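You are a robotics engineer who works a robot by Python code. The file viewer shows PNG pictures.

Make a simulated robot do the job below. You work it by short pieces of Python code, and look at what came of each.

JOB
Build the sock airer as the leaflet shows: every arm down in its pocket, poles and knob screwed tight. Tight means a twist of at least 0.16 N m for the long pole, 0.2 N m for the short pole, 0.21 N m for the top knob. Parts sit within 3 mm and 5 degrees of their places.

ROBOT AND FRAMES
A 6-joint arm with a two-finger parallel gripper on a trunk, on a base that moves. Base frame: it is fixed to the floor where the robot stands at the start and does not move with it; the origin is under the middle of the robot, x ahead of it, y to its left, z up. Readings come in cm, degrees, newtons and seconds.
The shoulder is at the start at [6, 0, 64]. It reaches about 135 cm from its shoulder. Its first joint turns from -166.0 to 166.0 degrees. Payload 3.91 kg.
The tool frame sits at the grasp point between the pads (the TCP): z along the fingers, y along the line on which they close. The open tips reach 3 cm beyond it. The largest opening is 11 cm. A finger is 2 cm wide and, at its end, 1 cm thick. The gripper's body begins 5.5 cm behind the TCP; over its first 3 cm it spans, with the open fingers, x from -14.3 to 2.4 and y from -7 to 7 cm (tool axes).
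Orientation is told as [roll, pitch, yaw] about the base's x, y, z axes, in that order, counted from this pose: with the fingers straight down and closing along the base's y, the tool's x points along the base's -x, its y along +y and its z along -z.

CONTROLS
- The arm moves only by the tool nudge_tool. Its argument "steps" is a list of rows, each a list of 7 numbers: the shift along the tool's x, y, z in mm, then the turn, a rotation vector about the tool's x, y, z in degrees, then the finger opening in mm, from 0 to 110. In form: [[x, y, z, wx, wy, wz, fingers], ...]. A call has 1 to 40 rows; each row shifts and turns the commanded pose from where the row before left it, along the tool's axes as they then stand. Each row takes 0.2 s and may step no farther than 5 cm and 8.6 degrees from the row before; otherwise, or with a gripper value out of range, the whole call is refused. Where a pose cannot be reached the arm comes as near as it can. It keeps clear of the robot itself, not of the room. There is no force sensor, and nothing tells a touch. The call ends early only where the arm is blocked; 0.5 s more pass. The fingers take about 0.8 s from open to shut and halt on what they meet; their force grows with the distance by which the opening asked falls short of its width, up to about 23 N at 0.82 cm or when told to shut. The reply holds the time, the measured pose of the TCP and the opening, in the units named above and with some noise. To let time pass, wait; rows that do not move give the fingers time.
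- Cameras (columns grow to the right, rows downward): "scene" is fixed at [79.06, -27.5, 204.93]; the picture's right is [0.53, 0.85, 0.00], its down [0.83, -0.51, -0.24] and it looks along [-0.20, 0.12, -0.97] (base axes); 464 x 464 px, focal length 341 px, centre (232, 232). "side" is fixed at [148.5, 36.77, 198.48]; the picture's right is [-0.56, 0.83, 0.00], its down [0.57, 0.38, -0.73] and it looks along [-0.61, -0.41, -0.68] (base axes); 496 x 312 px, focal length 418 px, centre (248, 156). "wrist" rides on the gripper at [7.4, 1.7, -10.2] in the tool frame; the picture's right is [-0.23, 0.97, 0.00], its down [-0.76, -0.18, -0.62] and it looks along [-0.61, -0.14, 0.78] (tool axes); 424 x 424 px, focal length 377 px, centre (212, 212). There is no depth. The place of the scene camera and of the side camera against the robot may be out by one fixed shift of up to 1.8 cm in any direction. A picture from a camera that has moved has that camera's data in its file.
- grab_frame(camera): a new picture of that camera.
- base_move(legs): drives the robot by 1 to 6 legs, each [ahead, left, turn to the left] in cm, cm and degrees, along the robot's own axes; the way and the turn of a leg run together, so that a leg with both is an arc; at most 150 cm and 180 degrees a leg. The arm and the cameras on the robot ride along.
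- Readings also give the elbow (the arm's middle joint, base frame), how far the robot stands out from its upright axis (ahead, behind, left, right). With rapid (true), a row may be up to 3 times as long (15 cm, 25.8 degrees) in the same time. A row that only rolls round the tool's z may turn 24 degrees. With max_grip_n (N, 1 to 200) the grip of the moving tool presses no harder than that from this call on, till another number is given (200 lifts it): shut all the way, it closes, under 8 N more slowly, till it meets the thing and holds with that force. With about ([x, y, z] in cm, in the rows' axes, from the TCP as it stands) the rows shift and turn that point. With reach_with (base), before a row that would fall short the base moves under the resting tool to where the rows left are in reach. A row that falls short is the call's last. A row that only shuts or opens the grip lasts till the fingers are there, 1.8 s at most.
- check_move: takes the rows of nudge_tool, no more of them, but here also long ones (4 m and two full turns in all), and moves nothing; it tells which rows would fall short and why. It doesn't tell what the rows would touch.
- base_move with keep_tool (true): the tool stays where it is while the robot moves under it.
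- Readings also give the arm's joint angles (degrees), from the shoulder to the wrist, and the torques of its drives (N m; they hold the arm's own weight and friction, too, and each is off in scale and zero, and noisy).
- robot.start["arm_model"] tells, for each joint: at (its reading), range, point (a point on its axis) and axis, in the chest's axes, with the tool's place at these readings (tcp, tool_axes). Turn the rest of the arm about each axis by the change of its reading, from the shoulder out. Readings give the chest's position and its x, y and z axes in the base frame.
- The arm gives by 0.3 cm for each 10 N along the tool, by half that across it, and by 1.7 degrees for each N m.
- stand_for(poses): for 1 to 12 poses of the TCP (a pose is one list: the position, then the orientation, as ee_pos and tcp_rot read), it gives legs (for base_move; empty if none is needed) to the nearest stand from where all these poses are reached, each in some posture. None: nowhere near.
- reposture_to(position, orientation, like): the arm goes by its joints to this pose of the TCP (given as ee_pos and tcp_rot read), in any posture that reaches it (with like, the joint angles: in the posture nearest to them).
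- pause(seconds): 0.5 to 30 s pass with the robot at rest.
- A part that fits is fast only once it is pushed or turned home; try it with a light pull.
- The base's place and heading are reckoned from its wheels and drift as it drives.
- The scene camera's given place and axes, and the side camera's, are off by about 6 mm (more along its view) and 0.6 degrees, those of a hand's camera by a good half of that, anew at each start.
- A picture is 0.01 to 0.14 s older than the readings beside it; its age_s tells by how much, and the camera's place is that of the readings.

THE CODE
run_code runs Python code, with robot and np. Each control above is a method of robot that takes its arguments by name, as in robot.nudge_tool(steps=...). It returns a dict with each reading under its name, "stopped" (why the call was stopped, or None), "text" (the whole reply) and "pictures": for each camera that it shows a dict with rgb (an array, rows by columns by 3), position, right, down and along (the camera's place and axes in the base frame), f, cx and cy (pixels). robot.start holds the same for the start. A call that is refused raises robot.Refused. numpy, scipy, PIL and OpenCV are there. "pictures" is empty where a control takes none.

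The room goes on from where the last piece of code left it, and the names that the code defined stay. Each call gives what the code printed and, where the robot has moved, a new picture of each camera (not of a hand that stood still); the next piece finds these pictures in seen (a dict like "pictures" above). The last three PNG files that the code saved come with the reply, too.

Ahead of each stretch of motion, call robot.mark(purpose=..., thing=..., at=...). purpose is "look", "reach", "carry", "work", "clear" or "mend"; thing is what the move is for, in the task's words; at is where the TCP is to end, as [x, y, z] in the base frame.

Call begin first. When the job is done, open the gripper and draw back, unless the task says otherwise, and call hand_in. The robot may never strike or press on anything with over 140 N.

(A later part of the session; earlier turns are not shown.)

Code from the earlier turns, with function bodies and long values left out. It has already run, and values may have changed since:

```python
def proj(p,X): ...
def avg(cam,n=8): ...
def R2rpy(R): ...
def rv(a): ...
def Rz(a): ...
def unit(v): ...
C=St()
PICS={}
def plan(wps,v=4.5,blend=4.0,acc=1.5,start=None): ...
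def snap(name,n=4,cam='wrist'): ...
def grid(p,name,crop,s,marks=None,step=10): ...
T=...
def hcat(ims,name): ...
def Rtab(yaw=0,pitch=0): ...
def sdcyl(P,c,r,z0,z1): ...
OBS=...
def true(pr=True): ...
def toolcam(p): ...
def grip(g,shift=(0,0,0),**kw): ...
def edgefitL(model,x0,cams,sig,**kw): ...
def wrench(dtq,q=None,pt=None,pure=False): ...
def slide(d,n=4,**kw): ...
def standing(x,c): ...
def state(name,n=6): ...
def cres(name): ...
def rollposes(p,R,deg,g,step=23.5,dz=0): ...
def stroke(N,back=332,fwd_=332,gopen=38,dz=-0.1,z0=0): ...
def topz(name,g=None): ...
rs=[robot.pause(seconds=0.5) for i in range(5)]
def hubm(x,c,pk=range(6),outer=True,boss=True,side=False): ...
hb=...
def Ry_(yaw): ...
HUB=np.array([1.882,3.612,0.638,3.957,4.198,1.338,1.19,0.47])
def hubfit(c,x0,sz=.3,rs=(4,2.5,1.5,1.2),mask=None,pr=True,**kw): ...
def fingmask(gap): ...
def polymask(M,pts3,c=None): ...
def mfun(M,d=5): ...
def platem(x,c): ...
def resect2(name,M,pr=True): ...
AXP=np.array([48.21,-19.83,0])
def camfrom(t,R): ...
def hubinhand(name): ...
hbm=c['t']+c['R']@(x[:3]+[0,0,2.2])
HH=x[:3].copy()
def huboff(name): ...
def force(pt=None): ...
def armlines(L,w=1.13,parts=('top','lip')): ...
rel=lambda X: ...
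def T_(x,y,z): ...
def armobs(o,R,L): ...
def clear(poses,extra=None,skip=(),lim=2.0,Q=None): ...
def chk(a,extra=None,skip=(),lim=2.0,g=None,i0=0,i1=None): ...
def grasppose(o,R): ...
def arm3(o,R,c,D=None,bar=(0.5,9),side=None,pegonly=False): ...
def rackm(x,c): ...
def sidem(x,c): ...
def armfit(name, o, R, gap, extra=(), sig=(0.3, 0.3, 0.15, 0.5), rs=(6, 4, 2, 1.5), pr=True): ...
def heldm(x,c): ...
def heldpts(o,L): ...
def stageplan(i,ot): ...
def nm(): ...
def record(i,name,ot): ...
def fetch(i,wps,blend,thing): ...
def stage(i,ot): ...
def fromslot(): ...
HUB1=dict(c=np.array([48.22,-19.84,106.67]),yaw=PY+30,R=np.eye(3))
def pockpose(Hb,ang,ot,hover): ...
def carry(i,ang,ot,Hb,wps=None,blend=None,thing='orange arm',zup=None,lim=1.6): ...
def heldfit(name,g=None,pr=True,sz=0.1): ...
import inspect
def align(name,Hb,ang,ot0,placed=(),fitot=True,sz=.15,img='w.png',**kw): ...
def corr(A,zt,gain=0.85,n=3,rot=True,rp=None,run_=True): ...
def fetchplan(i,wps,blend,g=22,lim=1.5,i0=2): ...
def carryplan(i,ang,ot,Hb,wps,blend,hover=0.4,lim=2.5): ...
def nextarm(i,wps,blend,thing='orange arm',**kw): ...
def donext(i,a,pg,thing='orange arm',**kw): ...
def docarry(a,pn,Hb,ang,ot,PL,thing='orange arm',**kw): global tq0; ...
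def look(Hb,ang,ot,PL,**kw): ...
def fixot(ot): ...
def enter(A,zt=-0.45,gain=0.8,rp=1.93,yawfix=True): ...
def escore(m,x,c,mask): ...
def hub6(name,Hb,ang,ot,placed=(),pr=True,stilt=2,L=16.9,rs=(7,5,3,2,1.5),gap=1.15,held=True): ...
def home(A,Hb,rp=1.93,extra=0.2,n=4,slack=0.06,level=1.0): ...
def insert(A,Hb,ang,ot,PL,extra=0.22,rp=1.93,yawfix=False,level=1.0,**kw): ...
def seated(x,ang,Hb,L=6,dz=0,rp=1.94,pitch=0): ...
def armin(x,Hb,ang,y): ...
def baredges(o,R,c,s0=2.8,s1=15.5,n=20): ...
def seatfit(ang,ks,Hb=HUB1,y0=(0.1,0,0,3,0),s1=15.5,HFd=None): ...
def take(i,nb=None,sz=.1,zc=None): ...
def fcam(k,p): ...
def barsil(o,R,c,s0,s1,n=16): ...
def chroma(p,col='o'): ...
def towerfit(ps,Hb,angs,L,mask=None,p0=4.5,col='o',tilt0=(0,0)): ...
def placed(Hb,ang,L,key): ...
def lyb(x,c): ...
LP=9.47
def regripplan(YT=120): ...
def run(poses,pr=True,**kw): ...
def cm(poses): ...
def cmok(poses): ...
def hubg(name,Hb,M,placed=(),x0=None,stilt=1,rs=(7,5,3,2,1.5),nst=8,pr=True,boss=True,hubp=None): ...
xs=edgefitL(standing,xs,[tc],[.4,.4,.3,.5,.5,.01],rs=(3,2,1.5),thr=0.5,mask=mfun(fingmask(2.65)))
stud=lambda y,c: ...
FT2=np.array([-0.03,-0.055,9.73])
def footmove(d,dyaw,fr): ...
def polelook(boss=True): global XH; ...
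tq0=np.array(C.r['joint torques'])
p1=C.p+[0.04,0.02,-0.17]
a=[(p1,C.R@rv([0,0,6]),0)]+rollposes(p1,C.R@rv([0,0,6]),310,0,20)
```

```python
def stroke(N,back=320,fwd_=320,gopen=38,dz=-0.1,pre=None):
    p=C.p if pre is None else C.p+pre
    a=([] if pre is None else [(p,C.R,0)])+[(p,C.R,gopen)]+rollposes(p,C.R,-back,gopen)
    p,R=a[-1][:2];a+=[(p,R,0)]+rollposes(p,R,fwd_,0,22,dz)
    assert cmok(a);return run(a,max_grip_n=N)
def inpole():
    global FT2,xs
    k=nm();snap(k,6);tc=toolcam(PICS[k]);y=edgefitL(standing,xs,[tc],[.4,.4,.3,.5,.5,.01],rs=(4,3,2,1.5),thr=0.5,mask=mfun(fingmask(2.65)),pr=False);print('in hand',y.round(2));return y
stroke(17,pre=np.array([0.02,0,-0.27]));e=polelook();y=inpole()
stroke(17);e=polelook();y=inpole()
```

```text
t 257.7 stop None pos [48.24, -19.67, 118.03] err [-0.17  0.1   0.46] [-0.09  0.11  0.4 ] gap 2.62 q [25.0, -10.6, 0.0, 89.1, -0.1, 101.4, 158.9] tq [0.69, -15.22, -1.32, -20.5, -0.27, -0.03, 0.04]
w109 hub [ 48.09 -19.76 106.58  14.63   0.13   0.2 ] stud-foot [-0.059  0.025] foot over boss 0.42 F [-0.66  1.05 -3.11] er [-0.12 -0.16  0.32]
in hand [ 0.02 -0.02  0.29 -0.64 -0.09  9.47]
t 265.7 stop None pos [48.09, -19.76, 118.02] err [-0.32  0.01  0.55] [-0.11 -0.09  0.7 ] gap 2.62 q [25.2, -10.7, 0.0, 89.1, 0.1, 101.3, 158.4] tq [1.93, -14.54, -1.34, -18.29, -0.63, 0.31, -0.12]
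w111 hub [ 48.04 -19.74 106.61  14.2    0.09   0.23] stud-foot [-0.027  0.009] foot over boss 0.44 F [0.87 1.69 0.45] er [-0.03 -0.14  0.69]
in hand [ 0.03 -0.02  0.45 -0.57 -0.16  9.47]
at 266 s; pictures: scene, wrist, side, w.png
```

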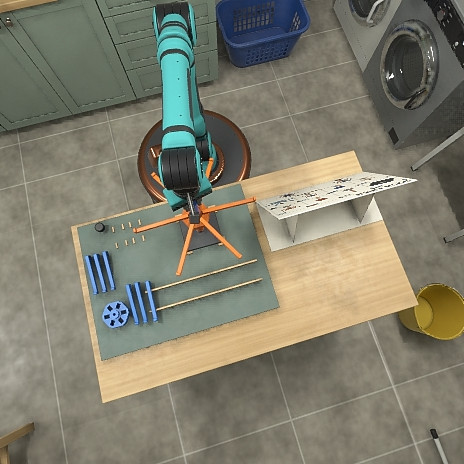

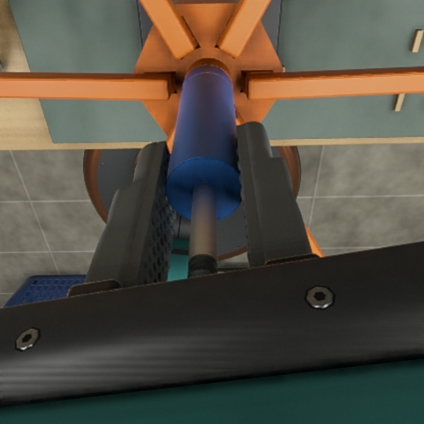

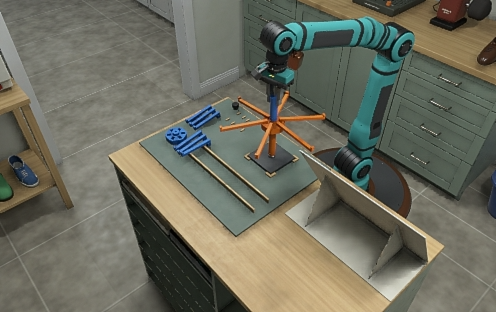

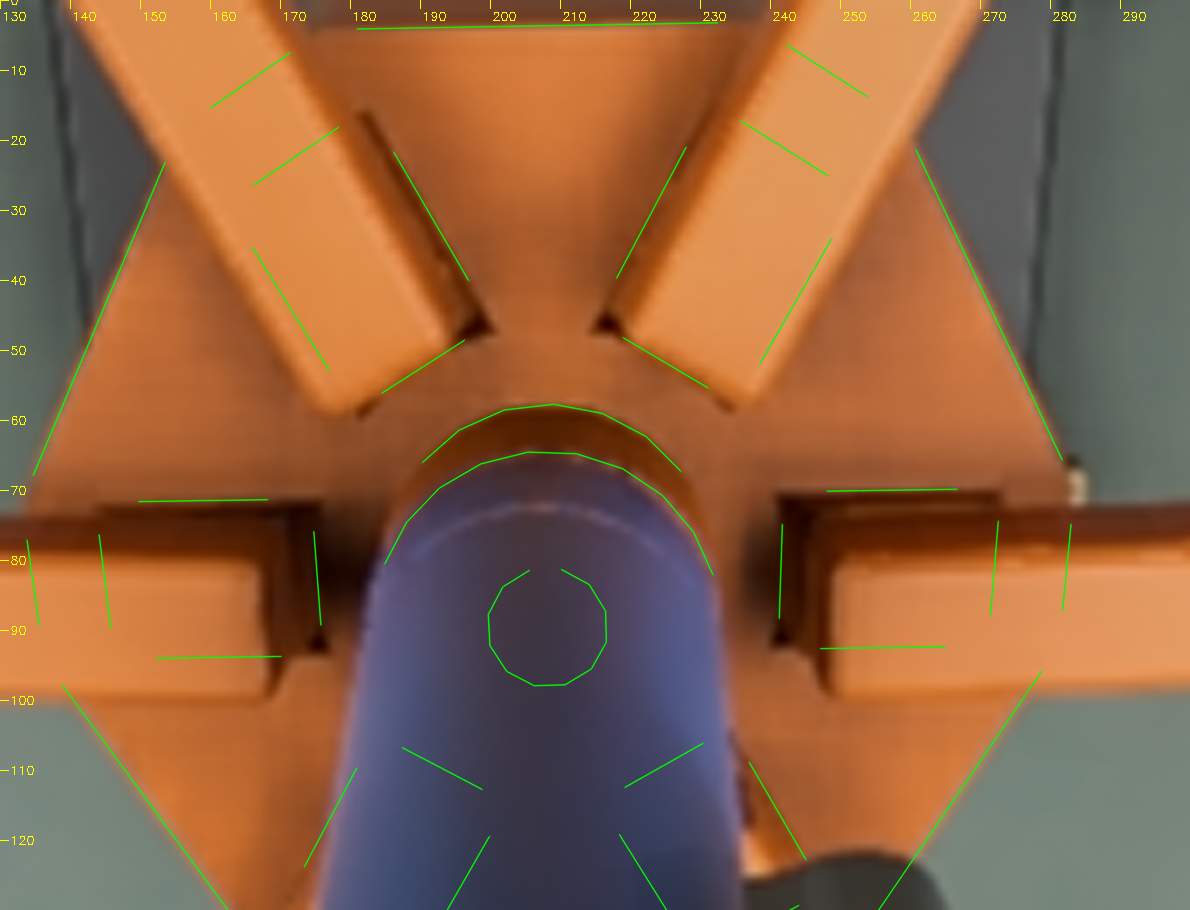

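```python
def tq7(n=6):
    T=np.array([robot.pause(seconds=0.5)['joint torques'] for i in range(n)]);return T.mean(0).round(2),T[:,-1]
stroke(17,dz=-0.14);e=polelook();y=inpole();print(C.r['joint torques'])
```

```text
t 273.7 stop None pos [48.27, -19.75, 117.8] err [-0.14  0.02  0.47] [-0.11 -0.19  0.5 ] gap 2.63 q [25.2, -10.8, 0.0, 89.4, 0.1, 101.0, 158.7] tq [1.3, -16.78, -1.62, -19.75, -0.76, 1.09, 0.08]
w113 hub [ 48.14 -19.75 106.55  14.06   0.04   0.03] stud-foot [-0.122  0.009] foot over boss 0.17 F [ 3.34  0.96 -2.8 ] er [-0.13 -0.28  0.4 ]
in hand [-0.09 -0.    0.33 -0.47 -0.19  9.47]
[1.3, -16.78, -1.62, -19.75, -0.76, 1.09, 0.08]
at 274 s; pictures: scene, wrist, side, w.png
```

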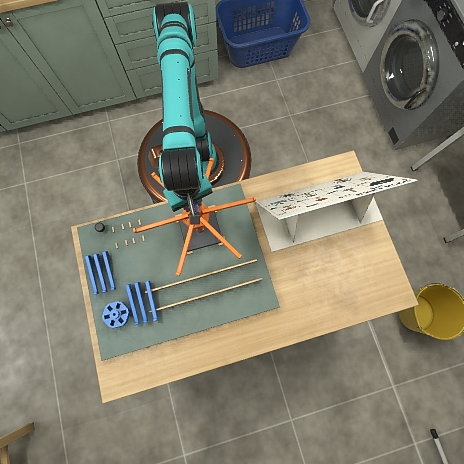

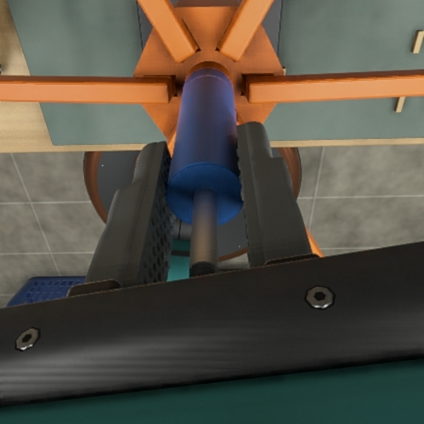

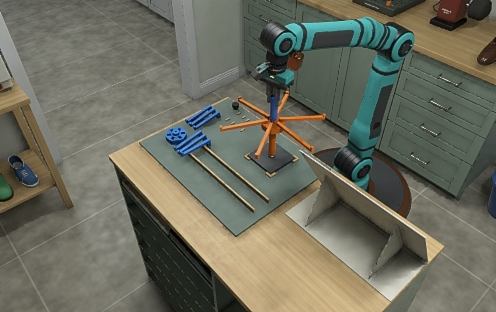

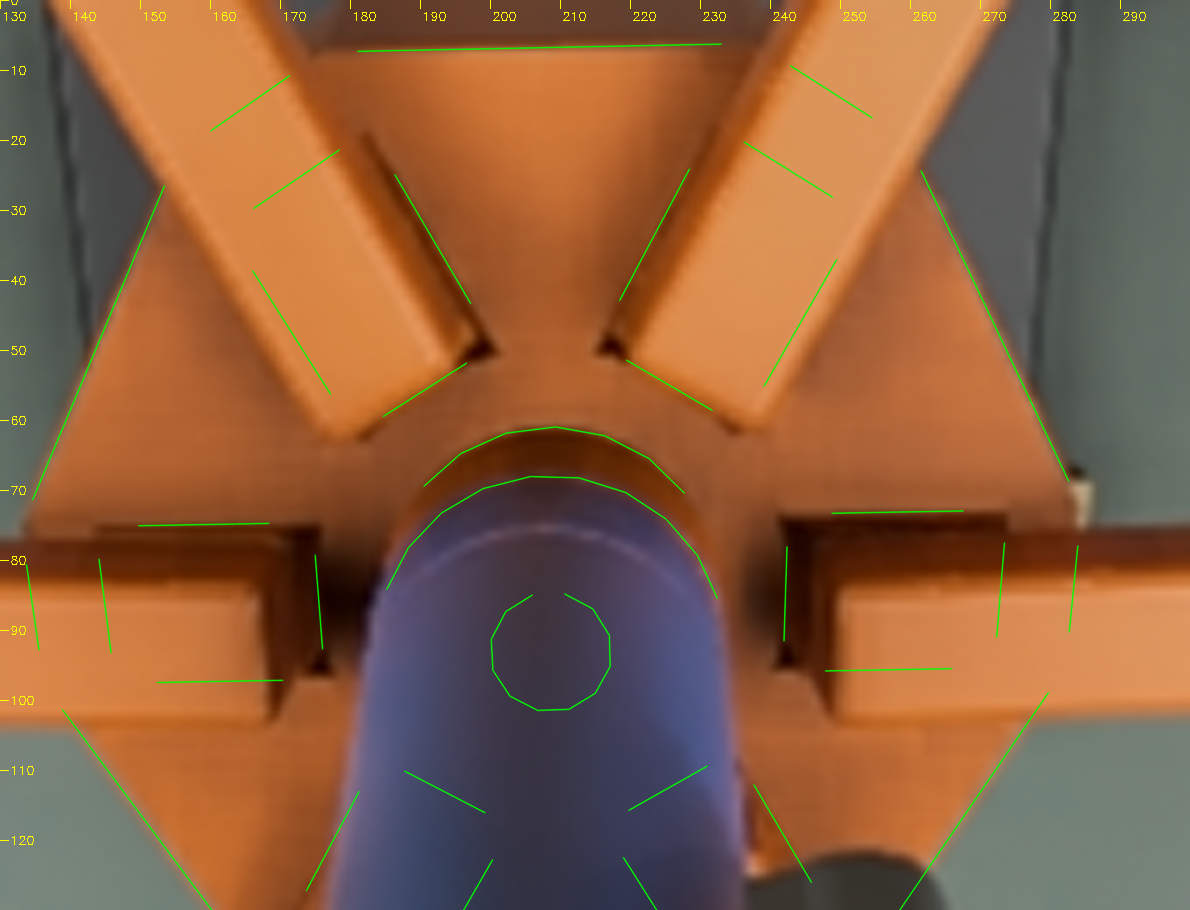

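```python
stroke(17,fwd_=170,dz=-0.06);print(tq7(4));e=polelook();y=inpole()
```

```text
t 280.7 stop None pos [48.32, -19.8, 117.84] err [-0.09 -0.03  0.57] [ 0.17 -0.11  0.8 ] gap 2.64 q [25.2, -10.6, 0.0, 89.3, 0.2, 101.3, 8.3] tq [2.11, -16.46, -1.12, -18.12, -0.63, 0.94, 0.02]
(array([  1.81, -16.86,  -1.2 , -17.29,  -0.62,   0.9 ,   0.14]), array([0.23, 0.09, 0.09, 0.13]))
w115 hub [ 48.2  -19.89 106.53  14.41   0.05   0.31] stud-foot [0.026 0.043] foot over boss 0.23 F [ 2.82  0.81 -0.22] er [0.16 0.09 0.61]
in hand [-0.03 -0.01  0.22  0.3   0.03  9.47]
at 283 s; pictures: scene, wrist, side, w.png
```

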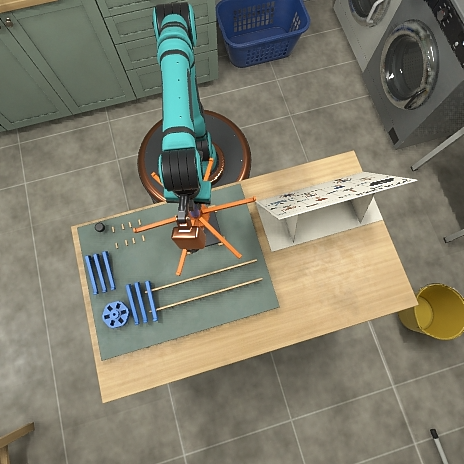

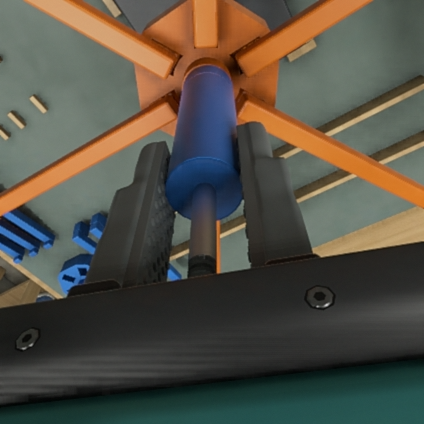

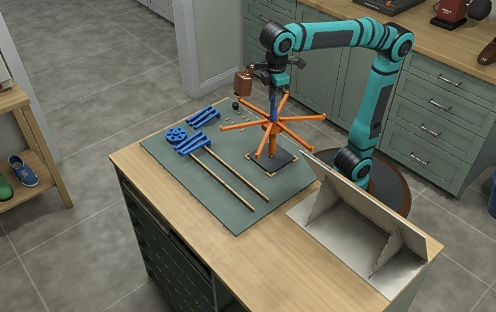

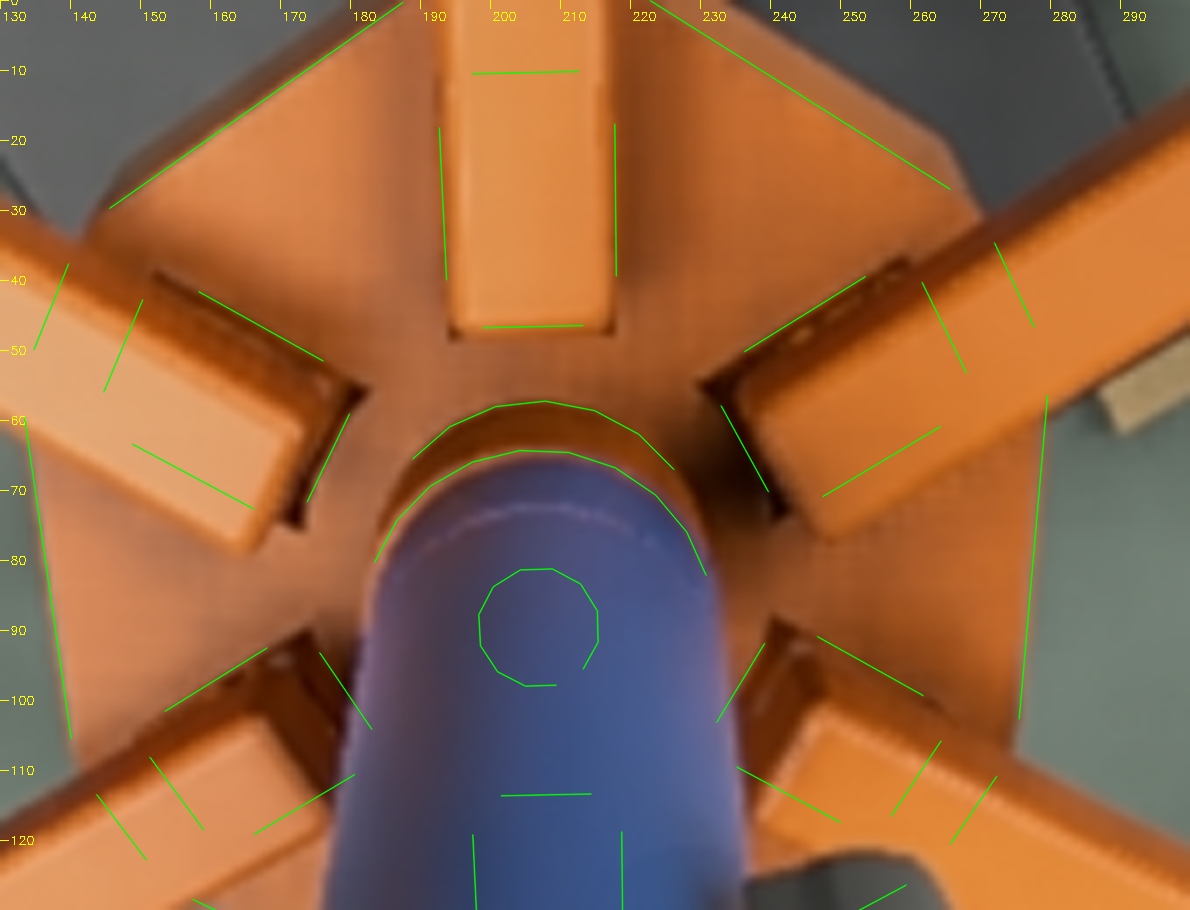

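```python
a=rollposes(C.p,C.R,152,0,22);assert cmok(a);run(a);print(tq7(6));e=polelook();y=inpole()
```

```text
t 285.2 stop None pos [48.15, -19.75, 117.66] err [-0.26  0.02  0.39] [0.13 0.29 0.9 ] gap 2.64 q [25.2, -10.6, 0.0, 89.3, -0.1, 101.5, 160.2] tq [0.79, -13.63, -1.12, -16.64, -0.33, 0.04, 0.15]
(array([  1.23, -12.66,  -1.16, -16.44,  -0.56,   0.1 ,   0.15]), array([0.18, 0.19, 0.08, 0.15, 0.1 , 0.2 ]))
w117 hub [ 48.12 -19.92 106.6   14.15  -0.06   0.02] stud-foot [ 0.092 -0.014] foot over boss 0.21 F [-0.32  1.1   3.36] er [-0.09  0.09  0.83]
in hand [ 0.1  -0.01  0.43 -0.19 -0.1   9.47]
at 288 s; pictures: scene, wrist, side, w.png
```

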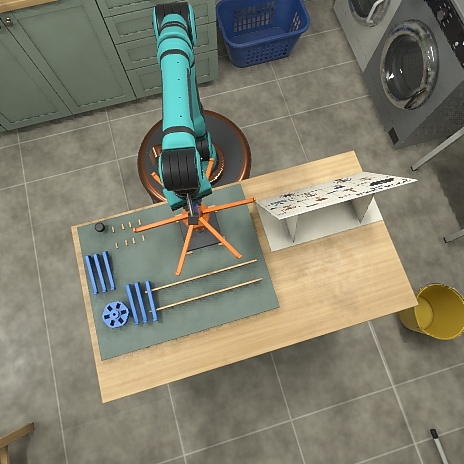

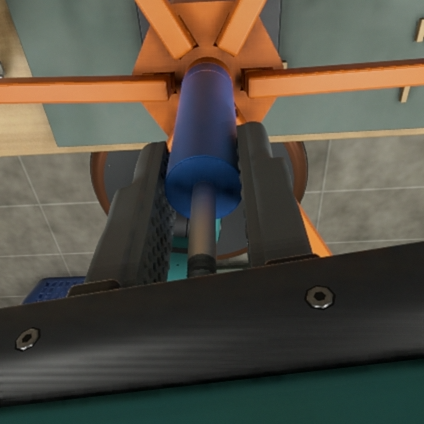

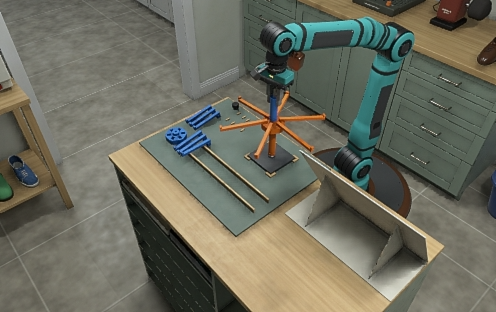

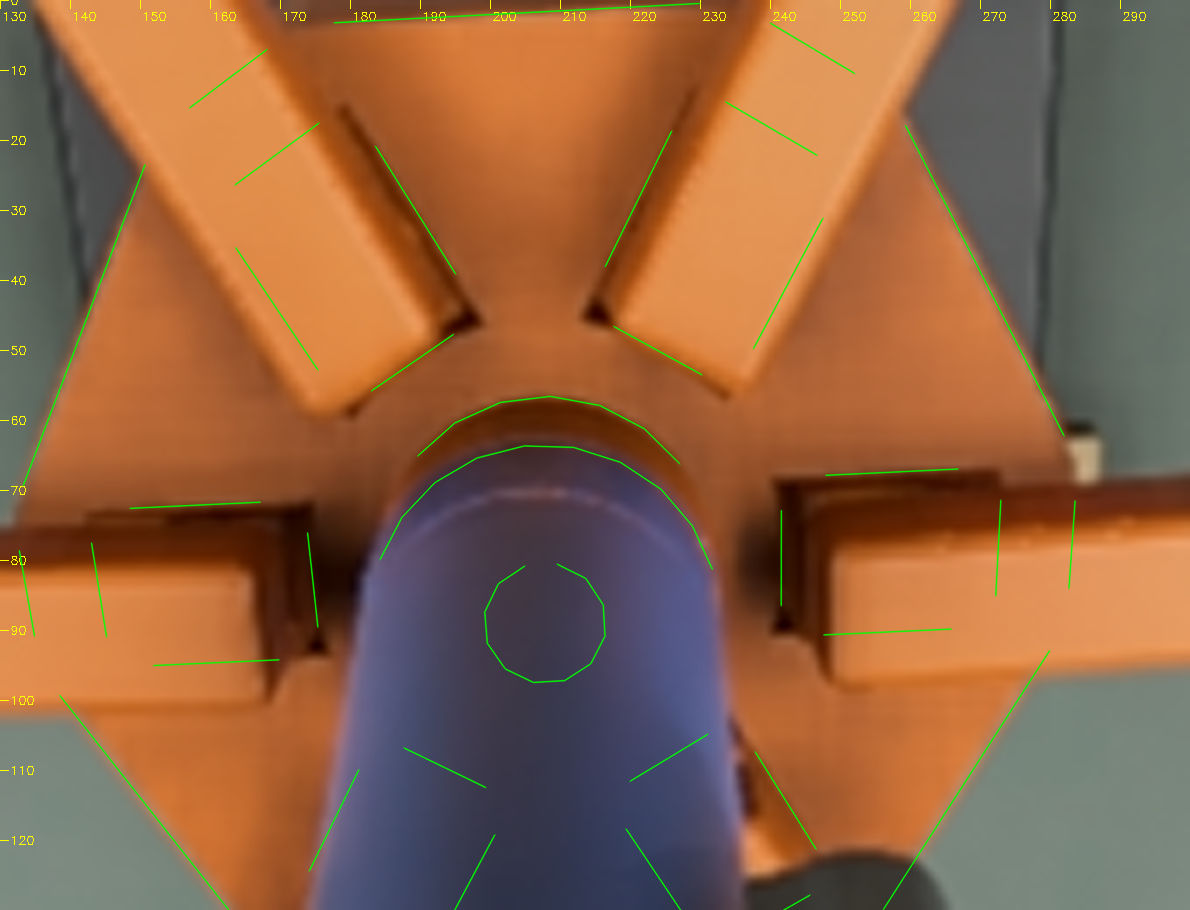

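```python
stroke(18,back=200,fwd_=80,dz=0);print(tq7(6));e=polelook();y=inpole()
```

```text
t 293.1 stop None pos [48.15, -19.61, 117.66] err [-0.26  0.16  0.39] [-0.05 -0.13  0.8 ] gap 2.64 q [25.2, -10.8, 0.0, 89.5, 0.1, 101.1, 40.4] tq [1.99, -14.66, -0.49, -17.83, -0.74, 0.07, 0.33]
(array([  2.21, -14.72,  -1.4 , -18.1 ,  -0.75,   0.12,   0.25]), array([0.39, 0.24, 0.27, 0.26, 0.2 , 0.16]))
w119 hub [ 48.23 -19.96 106.6   14.05   0.23   0.24] stud-foot [ 0.099 -0.143] foot over boss 0.08 F [0.4  2.36 1.11] er [ 0.11 -0.02  0.39]
in hand [-0.24 -0.07  0.41 -0.08  0.25  9.47]
at 296 s; pictures: scene, wrist, side, w.png
```

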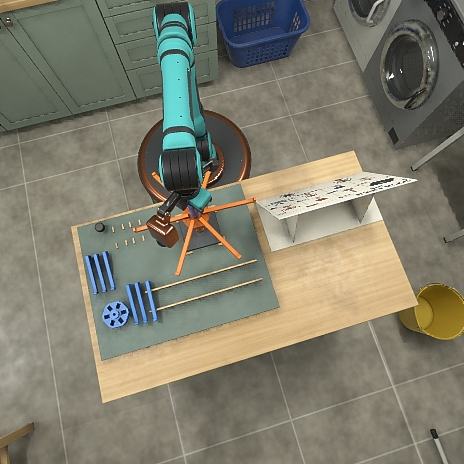

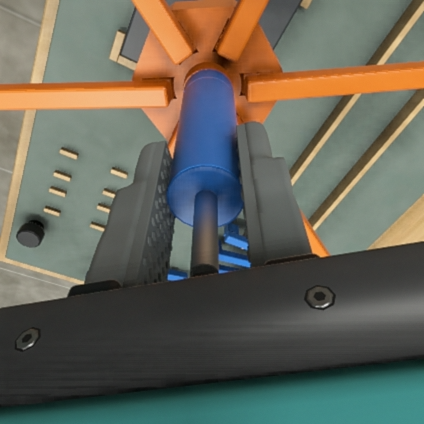

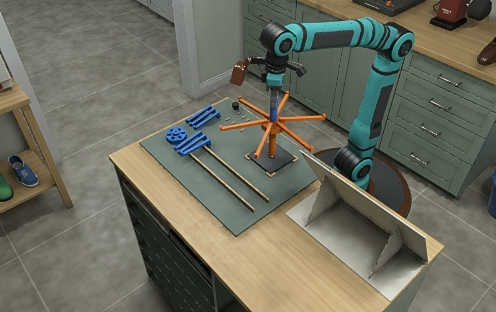

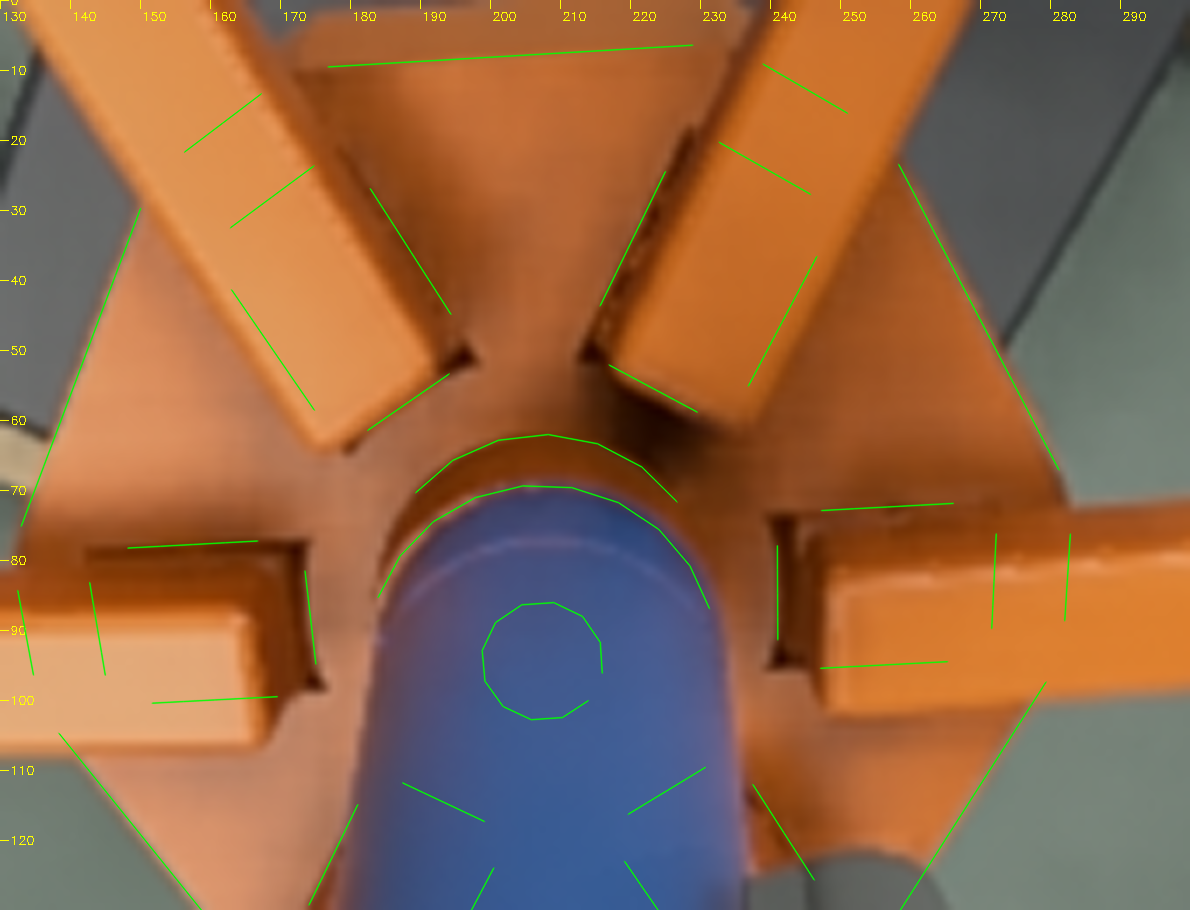

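```python
a=[(C.p.copy(),C.R,0)]+rollposes(C.p,C.R,50,0,13);run(a,max_grip_n=21);print(tq7(8));e=polelook();y=inpole()
```

```text
t 297.6 stop None pos [48.12, -19.74, 117.73] err [-0.29  0.03  0.46] [ 0.   -0.22  0.8 ] gap 2.61 q [25.4, -10.8, 0.0, 89.5, 0.2, 101.0, 90.1] tq [2.61, -17.03, -0.67, -18.82, -0.57, 0.81, 0.16]
(array([  1.69, -17.02,  -1.31, -18.55,  -0.65,   0.8 ,   0.27]), array([0.31, 0.41, 0.32, 0.28, 0.18, 0.26, 0.11, 0.31]))
w121 hub [ 48.05 -19.83 106.59  13.7    0.5   -0.59] stud-foot [0.009 0.013] foot over boss 0.1 F [ 2.43  0.87 -1.5 ] er [ 0.22 -0.18  0.39]
in hand [-0.01 -0.01  0.34 -0.25 -0.07  9.47]
at 302 s; pictures: scene, wrist, side, w.png
```

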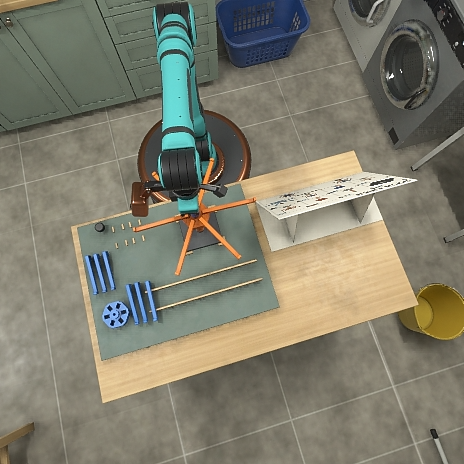

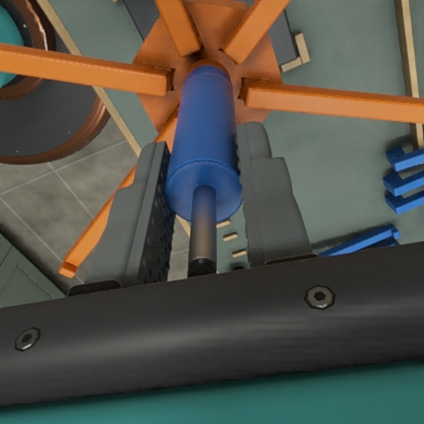

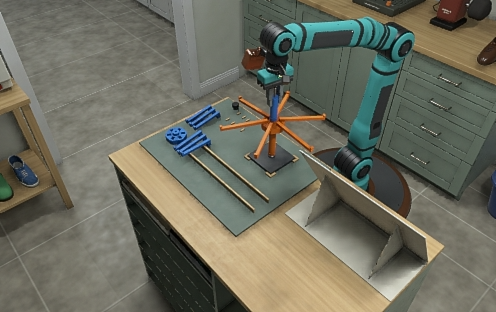

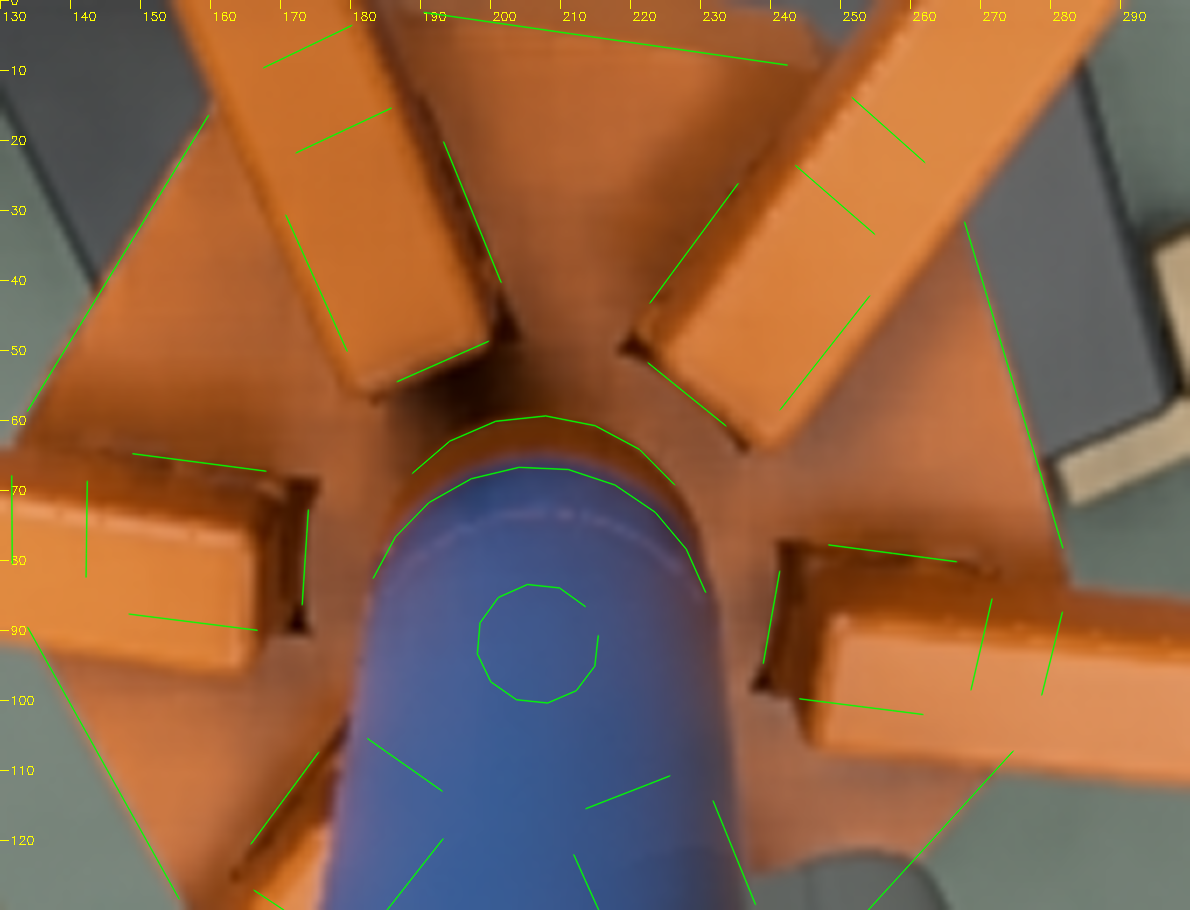

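```python
a=[(C.p.copy(),C.R,0)]+rollposes(C.p,C.R,66,0,13);assert cmok(a);run(a,max_grip_n=200);print(tq7(8));e=polelook();y=inpole()
```

```text
t 303.5 stop None pos [48.03, -19.7, 117.63] err [-0.38  0.07  0.36] [0.01 0.2  1.  ] gap 2.64 q [25.2, -10.7, 0.0, 89.5, 0.0, 101.3, 156.0] tq [0.8, -12.32, -0.69, -17.18, -0.12, -0.06, 0.41]
(array([  0.56, -12.65,  -1.27, -16.48,  -0.19,   0.03,   0.28]), array([0.3 , 0.38, 0.31, 0.2 , 0.41, 0.29, 0.25, 0.09]))
w123 hub [ 48.01 -19.67 106.62  13.52   0.27   0.68] stud-foot [ 0.085 -0.004] foot over boss 0.12 F [-1.03  0.74  3.14] er [0.11 0.19 0.62]
in hand [ 0.13 -0.04  0.32 -0.35  0.09  9.47]
at 308 s; pictures: scene, wrist, side, w.png
```

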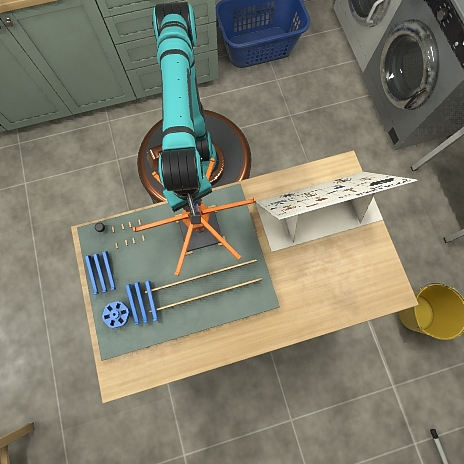

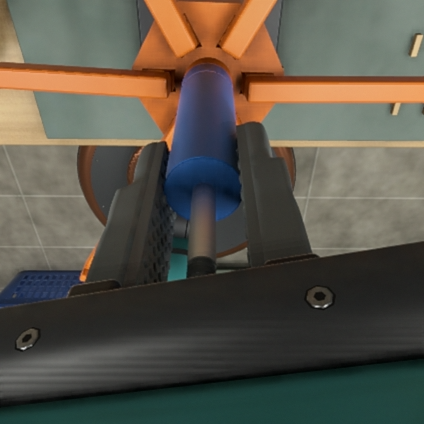

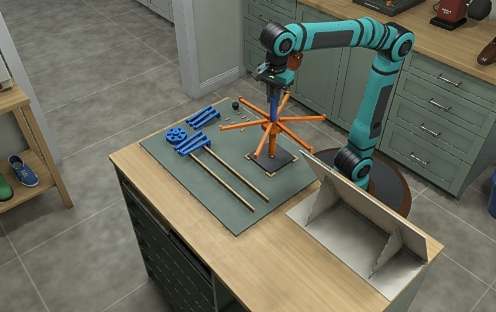

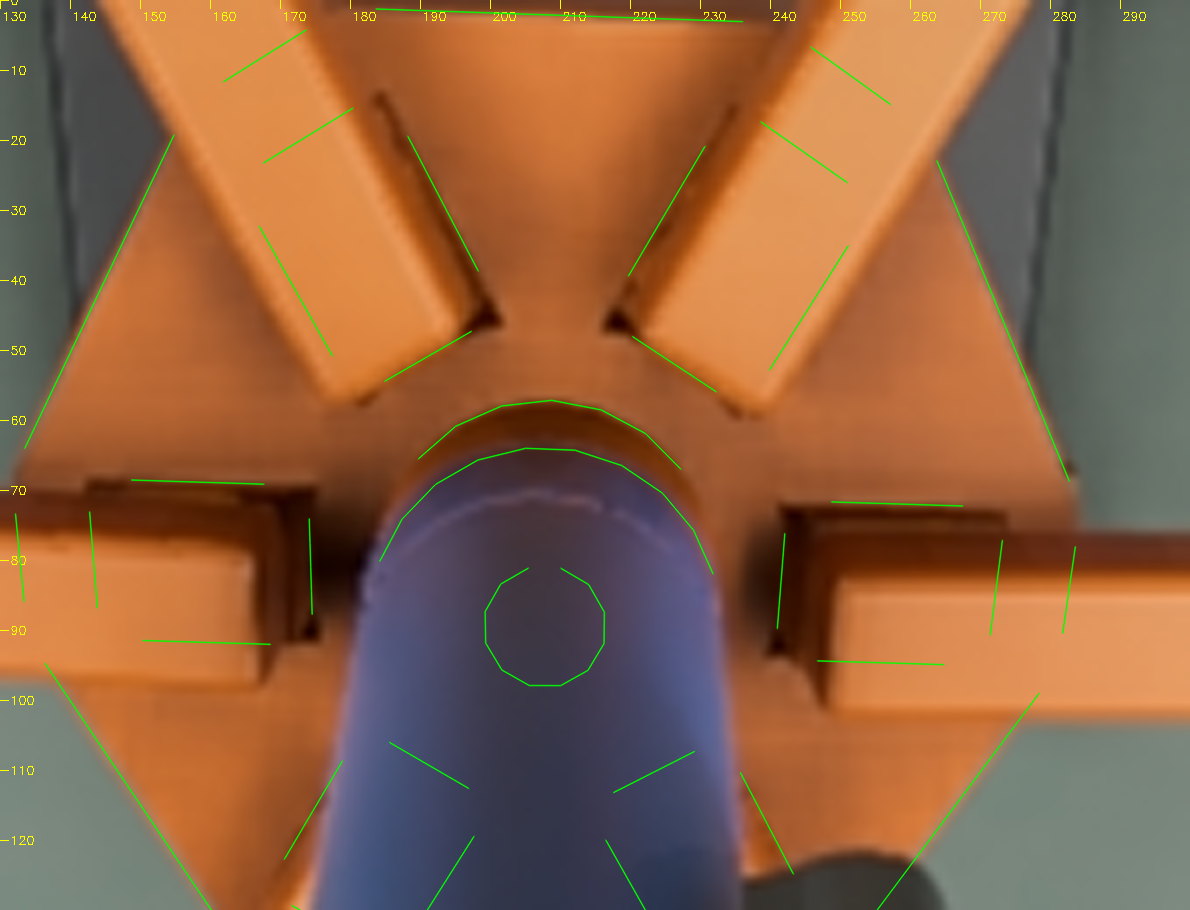

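```python
HUB1['yaw0']=14.2
sc_=avg('scene',8);cS=fcam('scene',sc_);sd_=avg('side',8);cD=fcam('side',sd_)
HUBB=hb[4:].copy();print(HUBB,HUB)
mb=lambda x,c:hubm(np.r_[x,HUBB],c)
hcat([grid(cS,None,(75,240,175,345),7,[proj(cS,l) for l in mb(hb[:4],cS)],10),grid(cD,None,(150,95,250,175),7,[proj(cD,l) for l in mb(hb[:4],cD)],10)],'d.png')
ZT2=107.87+LP
OBS['bpole']=lambda P:np.minimum(sdcyl(P,AXP+[0.05,0,0],1.36,107.8,ZT2),sdcyl(P,AXP+[0.05,0,0],0.42,107.8,ZT2+4.1))
Rg=Ry_(hb[3]-180);pg=np.r_[hb[:2],92.25];dr=unit((pg-AXP)*[1,1,0])
a=chk(plan([(C.p+[0,0,1.2],Rtab(-118),85),(C.p+dr*9+[0,0,1.5],Rtab(-94),104),(np.r_[pg[:2],112]-dr*3,Rg,104),(pg+[0,0,5.5],Rg,104)],v=4.6,acc=1.4,blend=[4,4,7],start=(C.p,C.R,45)),lim=3)
print([rel(p).tolist() for p,R,g in a],cmok(a))
```

```text
[1.88598313 3.60017383 0.61477052 3.94940235 4.18385047 1.34098387
 1.20149856 0.4182561 ] [1.882 3.612 0.638 3.957 4.198 1.338 1.19  0.47 ]
sim 21 ok True min [ 25.  -10.3   0.   67.1  -0.   84.7  58.5] max [ 47.3  18.7   0.   89.6  -0.  101.8 154.8] end [47.3 18.7  0.  76.6 -0.  84.7 58.5] maxstep 10.399999999999991
clear {('body', 'bpole'): (1.39, 0), ('fing', 'bpole'): (0.94, 0), ('fing', 'bhub'): (2.14, 20)}
[[0.17, 0.11, 117.33], [0.17, 0.11, 117.45], [0.17, 0.11, 117.63], [0.17, 0.11, 117.82], [0.17, 0.11, 118.02], [0.17, 0.11, 118.21], [0.31, -0.12, 118.4], [1.24, -1.65, 118.54], [2.77, -4.19, 118.64], [4.39, -6.86, 118.63], [6.34, -10.12, 118.03], [8.55, -13.84, 116.96], [10.77, -17.57, 115.87], [13.0, -21.31, 114.79], [15.22, -25.04, 113.71], [17.17, -28.31, 112.11], [18.56, -30.65, 109.45], [19.39, -32.04, 105.74], [19.83, -32.76, 101.75], [20.12, -33.25, 99.08], [20.27, -33.49, 97.75]] True
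at 308 s; pictures: scene, wrist, side, d.png
```

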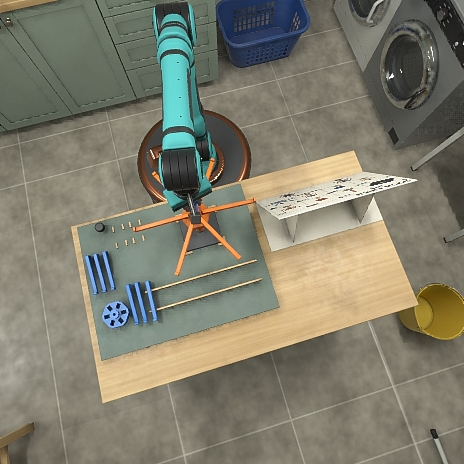

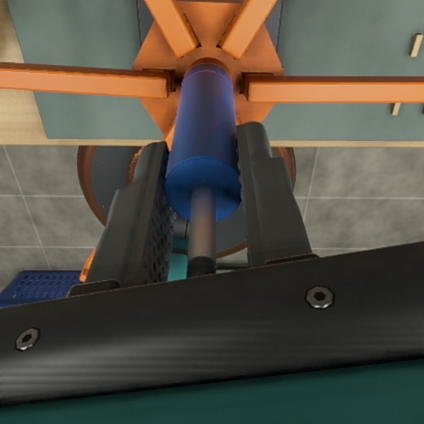

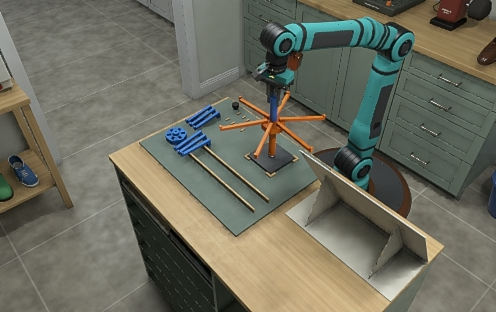

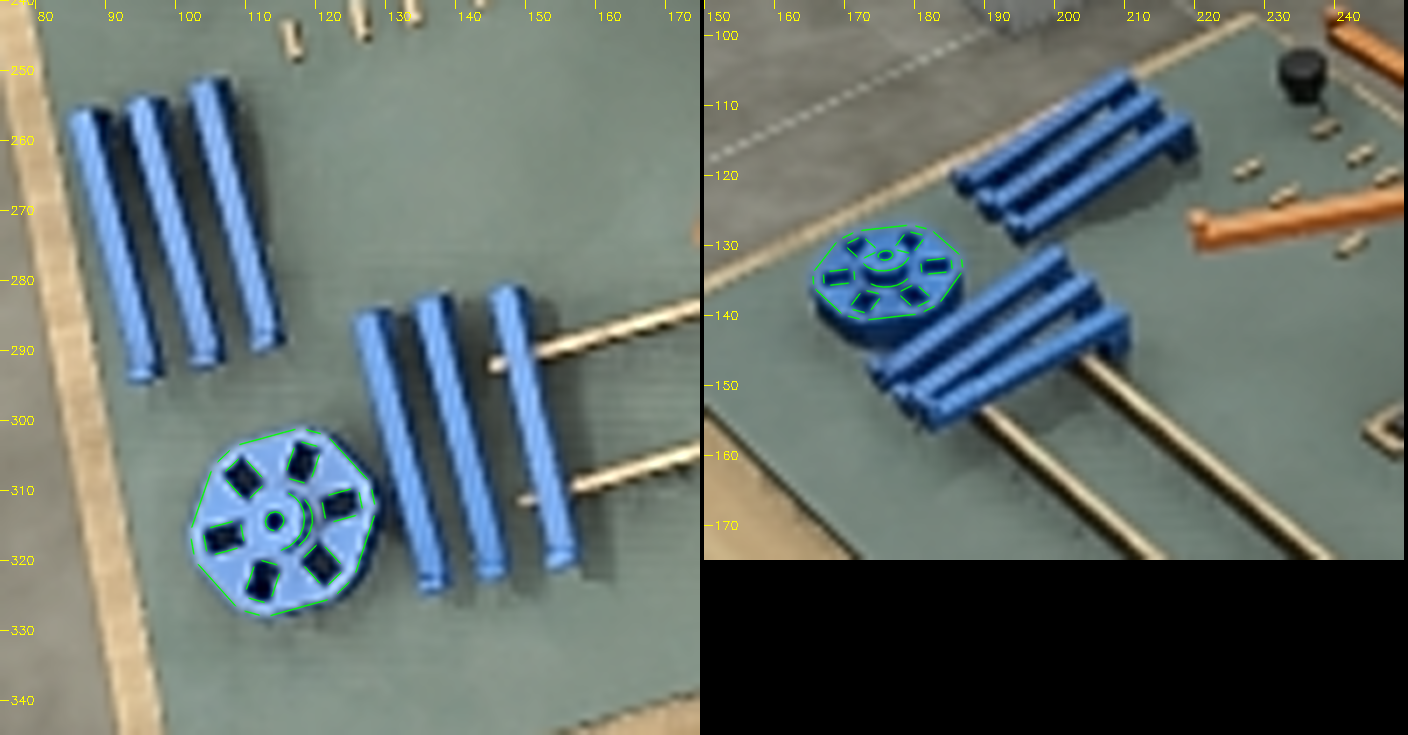

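```python
robot.mark(purpose='clear',thing='short blue pole',at=(C.p+dr*9+[0,0,1.5]).round(1).tolist())
grip(45)
robot.mark(purpose='reach',thing='blue hub',at=pg.round(1).tolist())
run(a);true();k=nm();snap(k,8);print(k)
HUB2o=dict(c=hb[:3].copy(),yaw=hb[3])
x,m,c=hubg(k,HUB2o,fingmask(10.4),hubp=HUBB,stilt=0.2,nst=3)
print('in tool',(c['R'].T@(x[:3]-c['t'])).round(2))
grid(c,'w.png',(0,0,424,300),3,[proj(c,l) for l in m(x,c)],20);
```

```text
t 308.1 stop None pos [48.23, -19.73, 117.53] err [-0.18  0.04  0.26] [0.  0.1 0.6] gap 4.52 q [25.3, -10.7, 0.0, 89.6, 0.0, 101.2, 156.4] tq [0.47, -14.67, -1.29, -17.66, -0.15, 0.29, 0.15]
t 313.5 stop None pos [59.19, -57.33, 98.35] err [0.13 0.11 0.6 ] [0.   0.   0.54] gap 10.43 q [47.2, 18.0, 0.0, 76.5, 0.1, 85.2, 58.1] tq [-0.36, -42.75, -1.6, -19.09, -0.26, 0.0, 0.1]
true [ 59.15 -57.24  98.37] true-cmd [0.09 0.2  0.62] [ 0.05 -0.1   0.27]
w125
fit [ 59.017 -57.506  91.297  74.043  -0.058   0.121] n 199 medres 0.18 inl 0.87
scores [19.8 19.8 19.8 19.8]
in tool [-0.3  -0.06  7.07]
at 313 s; pictures: scene, wrist, side, w.png
```

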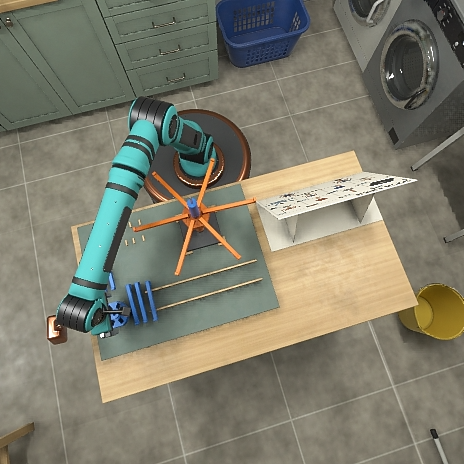

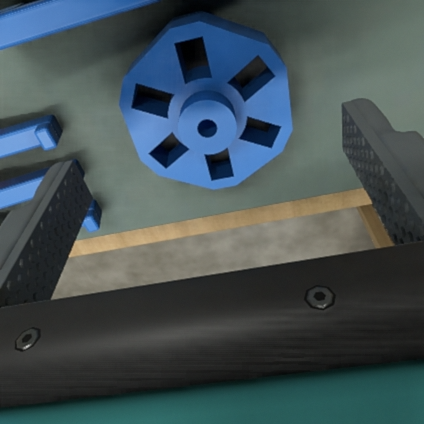

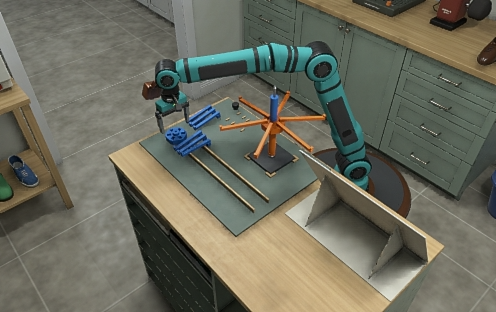

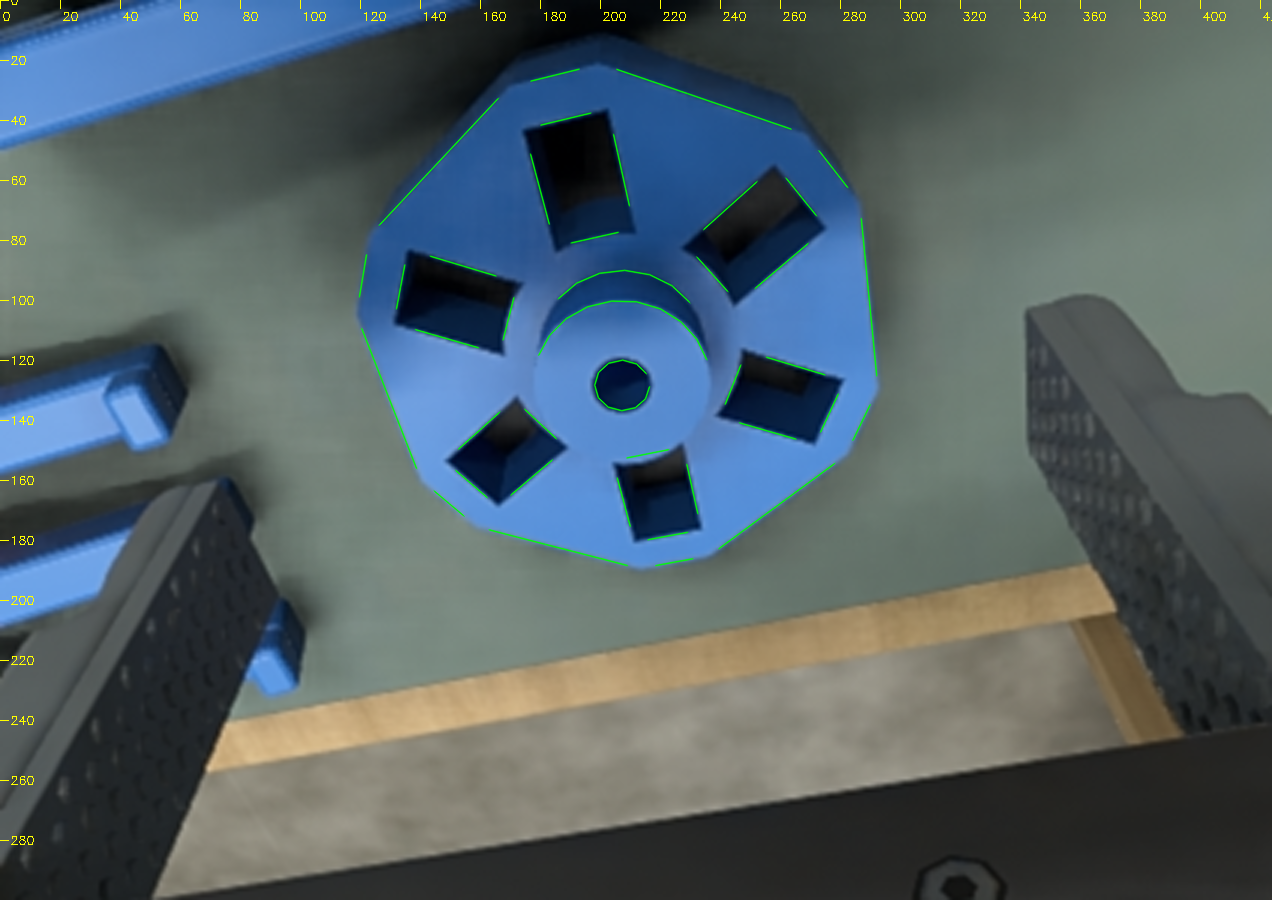

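```python
C.p=C.p+[0,0,0.15];C.R=Rz(0.35)@C.R
d=x[:3]+[0,0,1.3]-c['t'];d[:2]*=0.9;p1=C.p+d;Rg=Ry_(x[3]-180)
a=chk(plan([(p1+[0,0,2.6],Rg,100),(p1,Rg,96)],v=2.6,acc=1.2,blend=1.0),lim=1.6)
run(a+[(p1,Rg,0)]);true();k=nm();snap(k,8);print(k)
x,m,c=hubg(k,dict(c=x[:3],yaw=x[3]),fingmask(7.9),hubp=HUBB,stilt=0.3,nst=3)
HH2=c['R'].T@(x[:3]-c['t']);print('in tool',HH2.round(2),'yaw rel',x[3]-180-R2rpy(c['R'])[2],HH)
grid(c,'w.png',(0,0,424,300),3,[proj(c,l) for l in m(x,c)],20);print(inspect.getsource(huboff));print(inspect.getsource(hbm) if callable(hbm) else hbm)
```

```text
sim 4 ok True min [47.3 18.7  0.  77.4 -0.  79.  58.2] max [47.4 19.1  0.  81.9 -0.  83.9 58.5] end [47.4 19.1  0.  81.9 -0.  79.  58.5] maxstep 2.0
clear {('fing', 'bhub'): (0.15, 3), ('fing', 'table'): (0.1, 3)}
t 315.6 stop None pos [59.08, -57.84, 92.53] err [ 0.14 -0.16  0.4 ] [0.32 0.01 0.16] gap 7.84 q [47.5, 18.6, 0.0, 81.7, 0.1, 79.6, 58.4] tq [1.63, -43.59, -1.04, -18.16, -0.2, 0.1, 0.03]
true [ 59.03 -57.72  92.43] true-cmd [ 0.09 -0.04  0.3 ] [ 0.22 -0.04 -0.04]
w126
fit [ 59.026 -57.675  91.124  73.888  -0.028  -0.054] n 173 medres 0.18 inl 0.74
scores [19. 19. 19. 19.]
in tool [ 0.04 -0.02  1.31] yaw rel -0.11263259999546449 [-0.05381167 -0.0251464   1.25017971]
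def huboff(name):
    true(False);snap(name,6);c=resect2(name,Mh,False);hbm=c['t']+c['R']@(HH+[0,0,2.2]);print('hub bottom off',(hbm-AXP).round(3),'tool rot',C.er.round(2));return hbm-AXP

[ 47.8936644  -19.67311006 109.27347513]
at 316 s; pictures: scene, wrist, side, w.png
```

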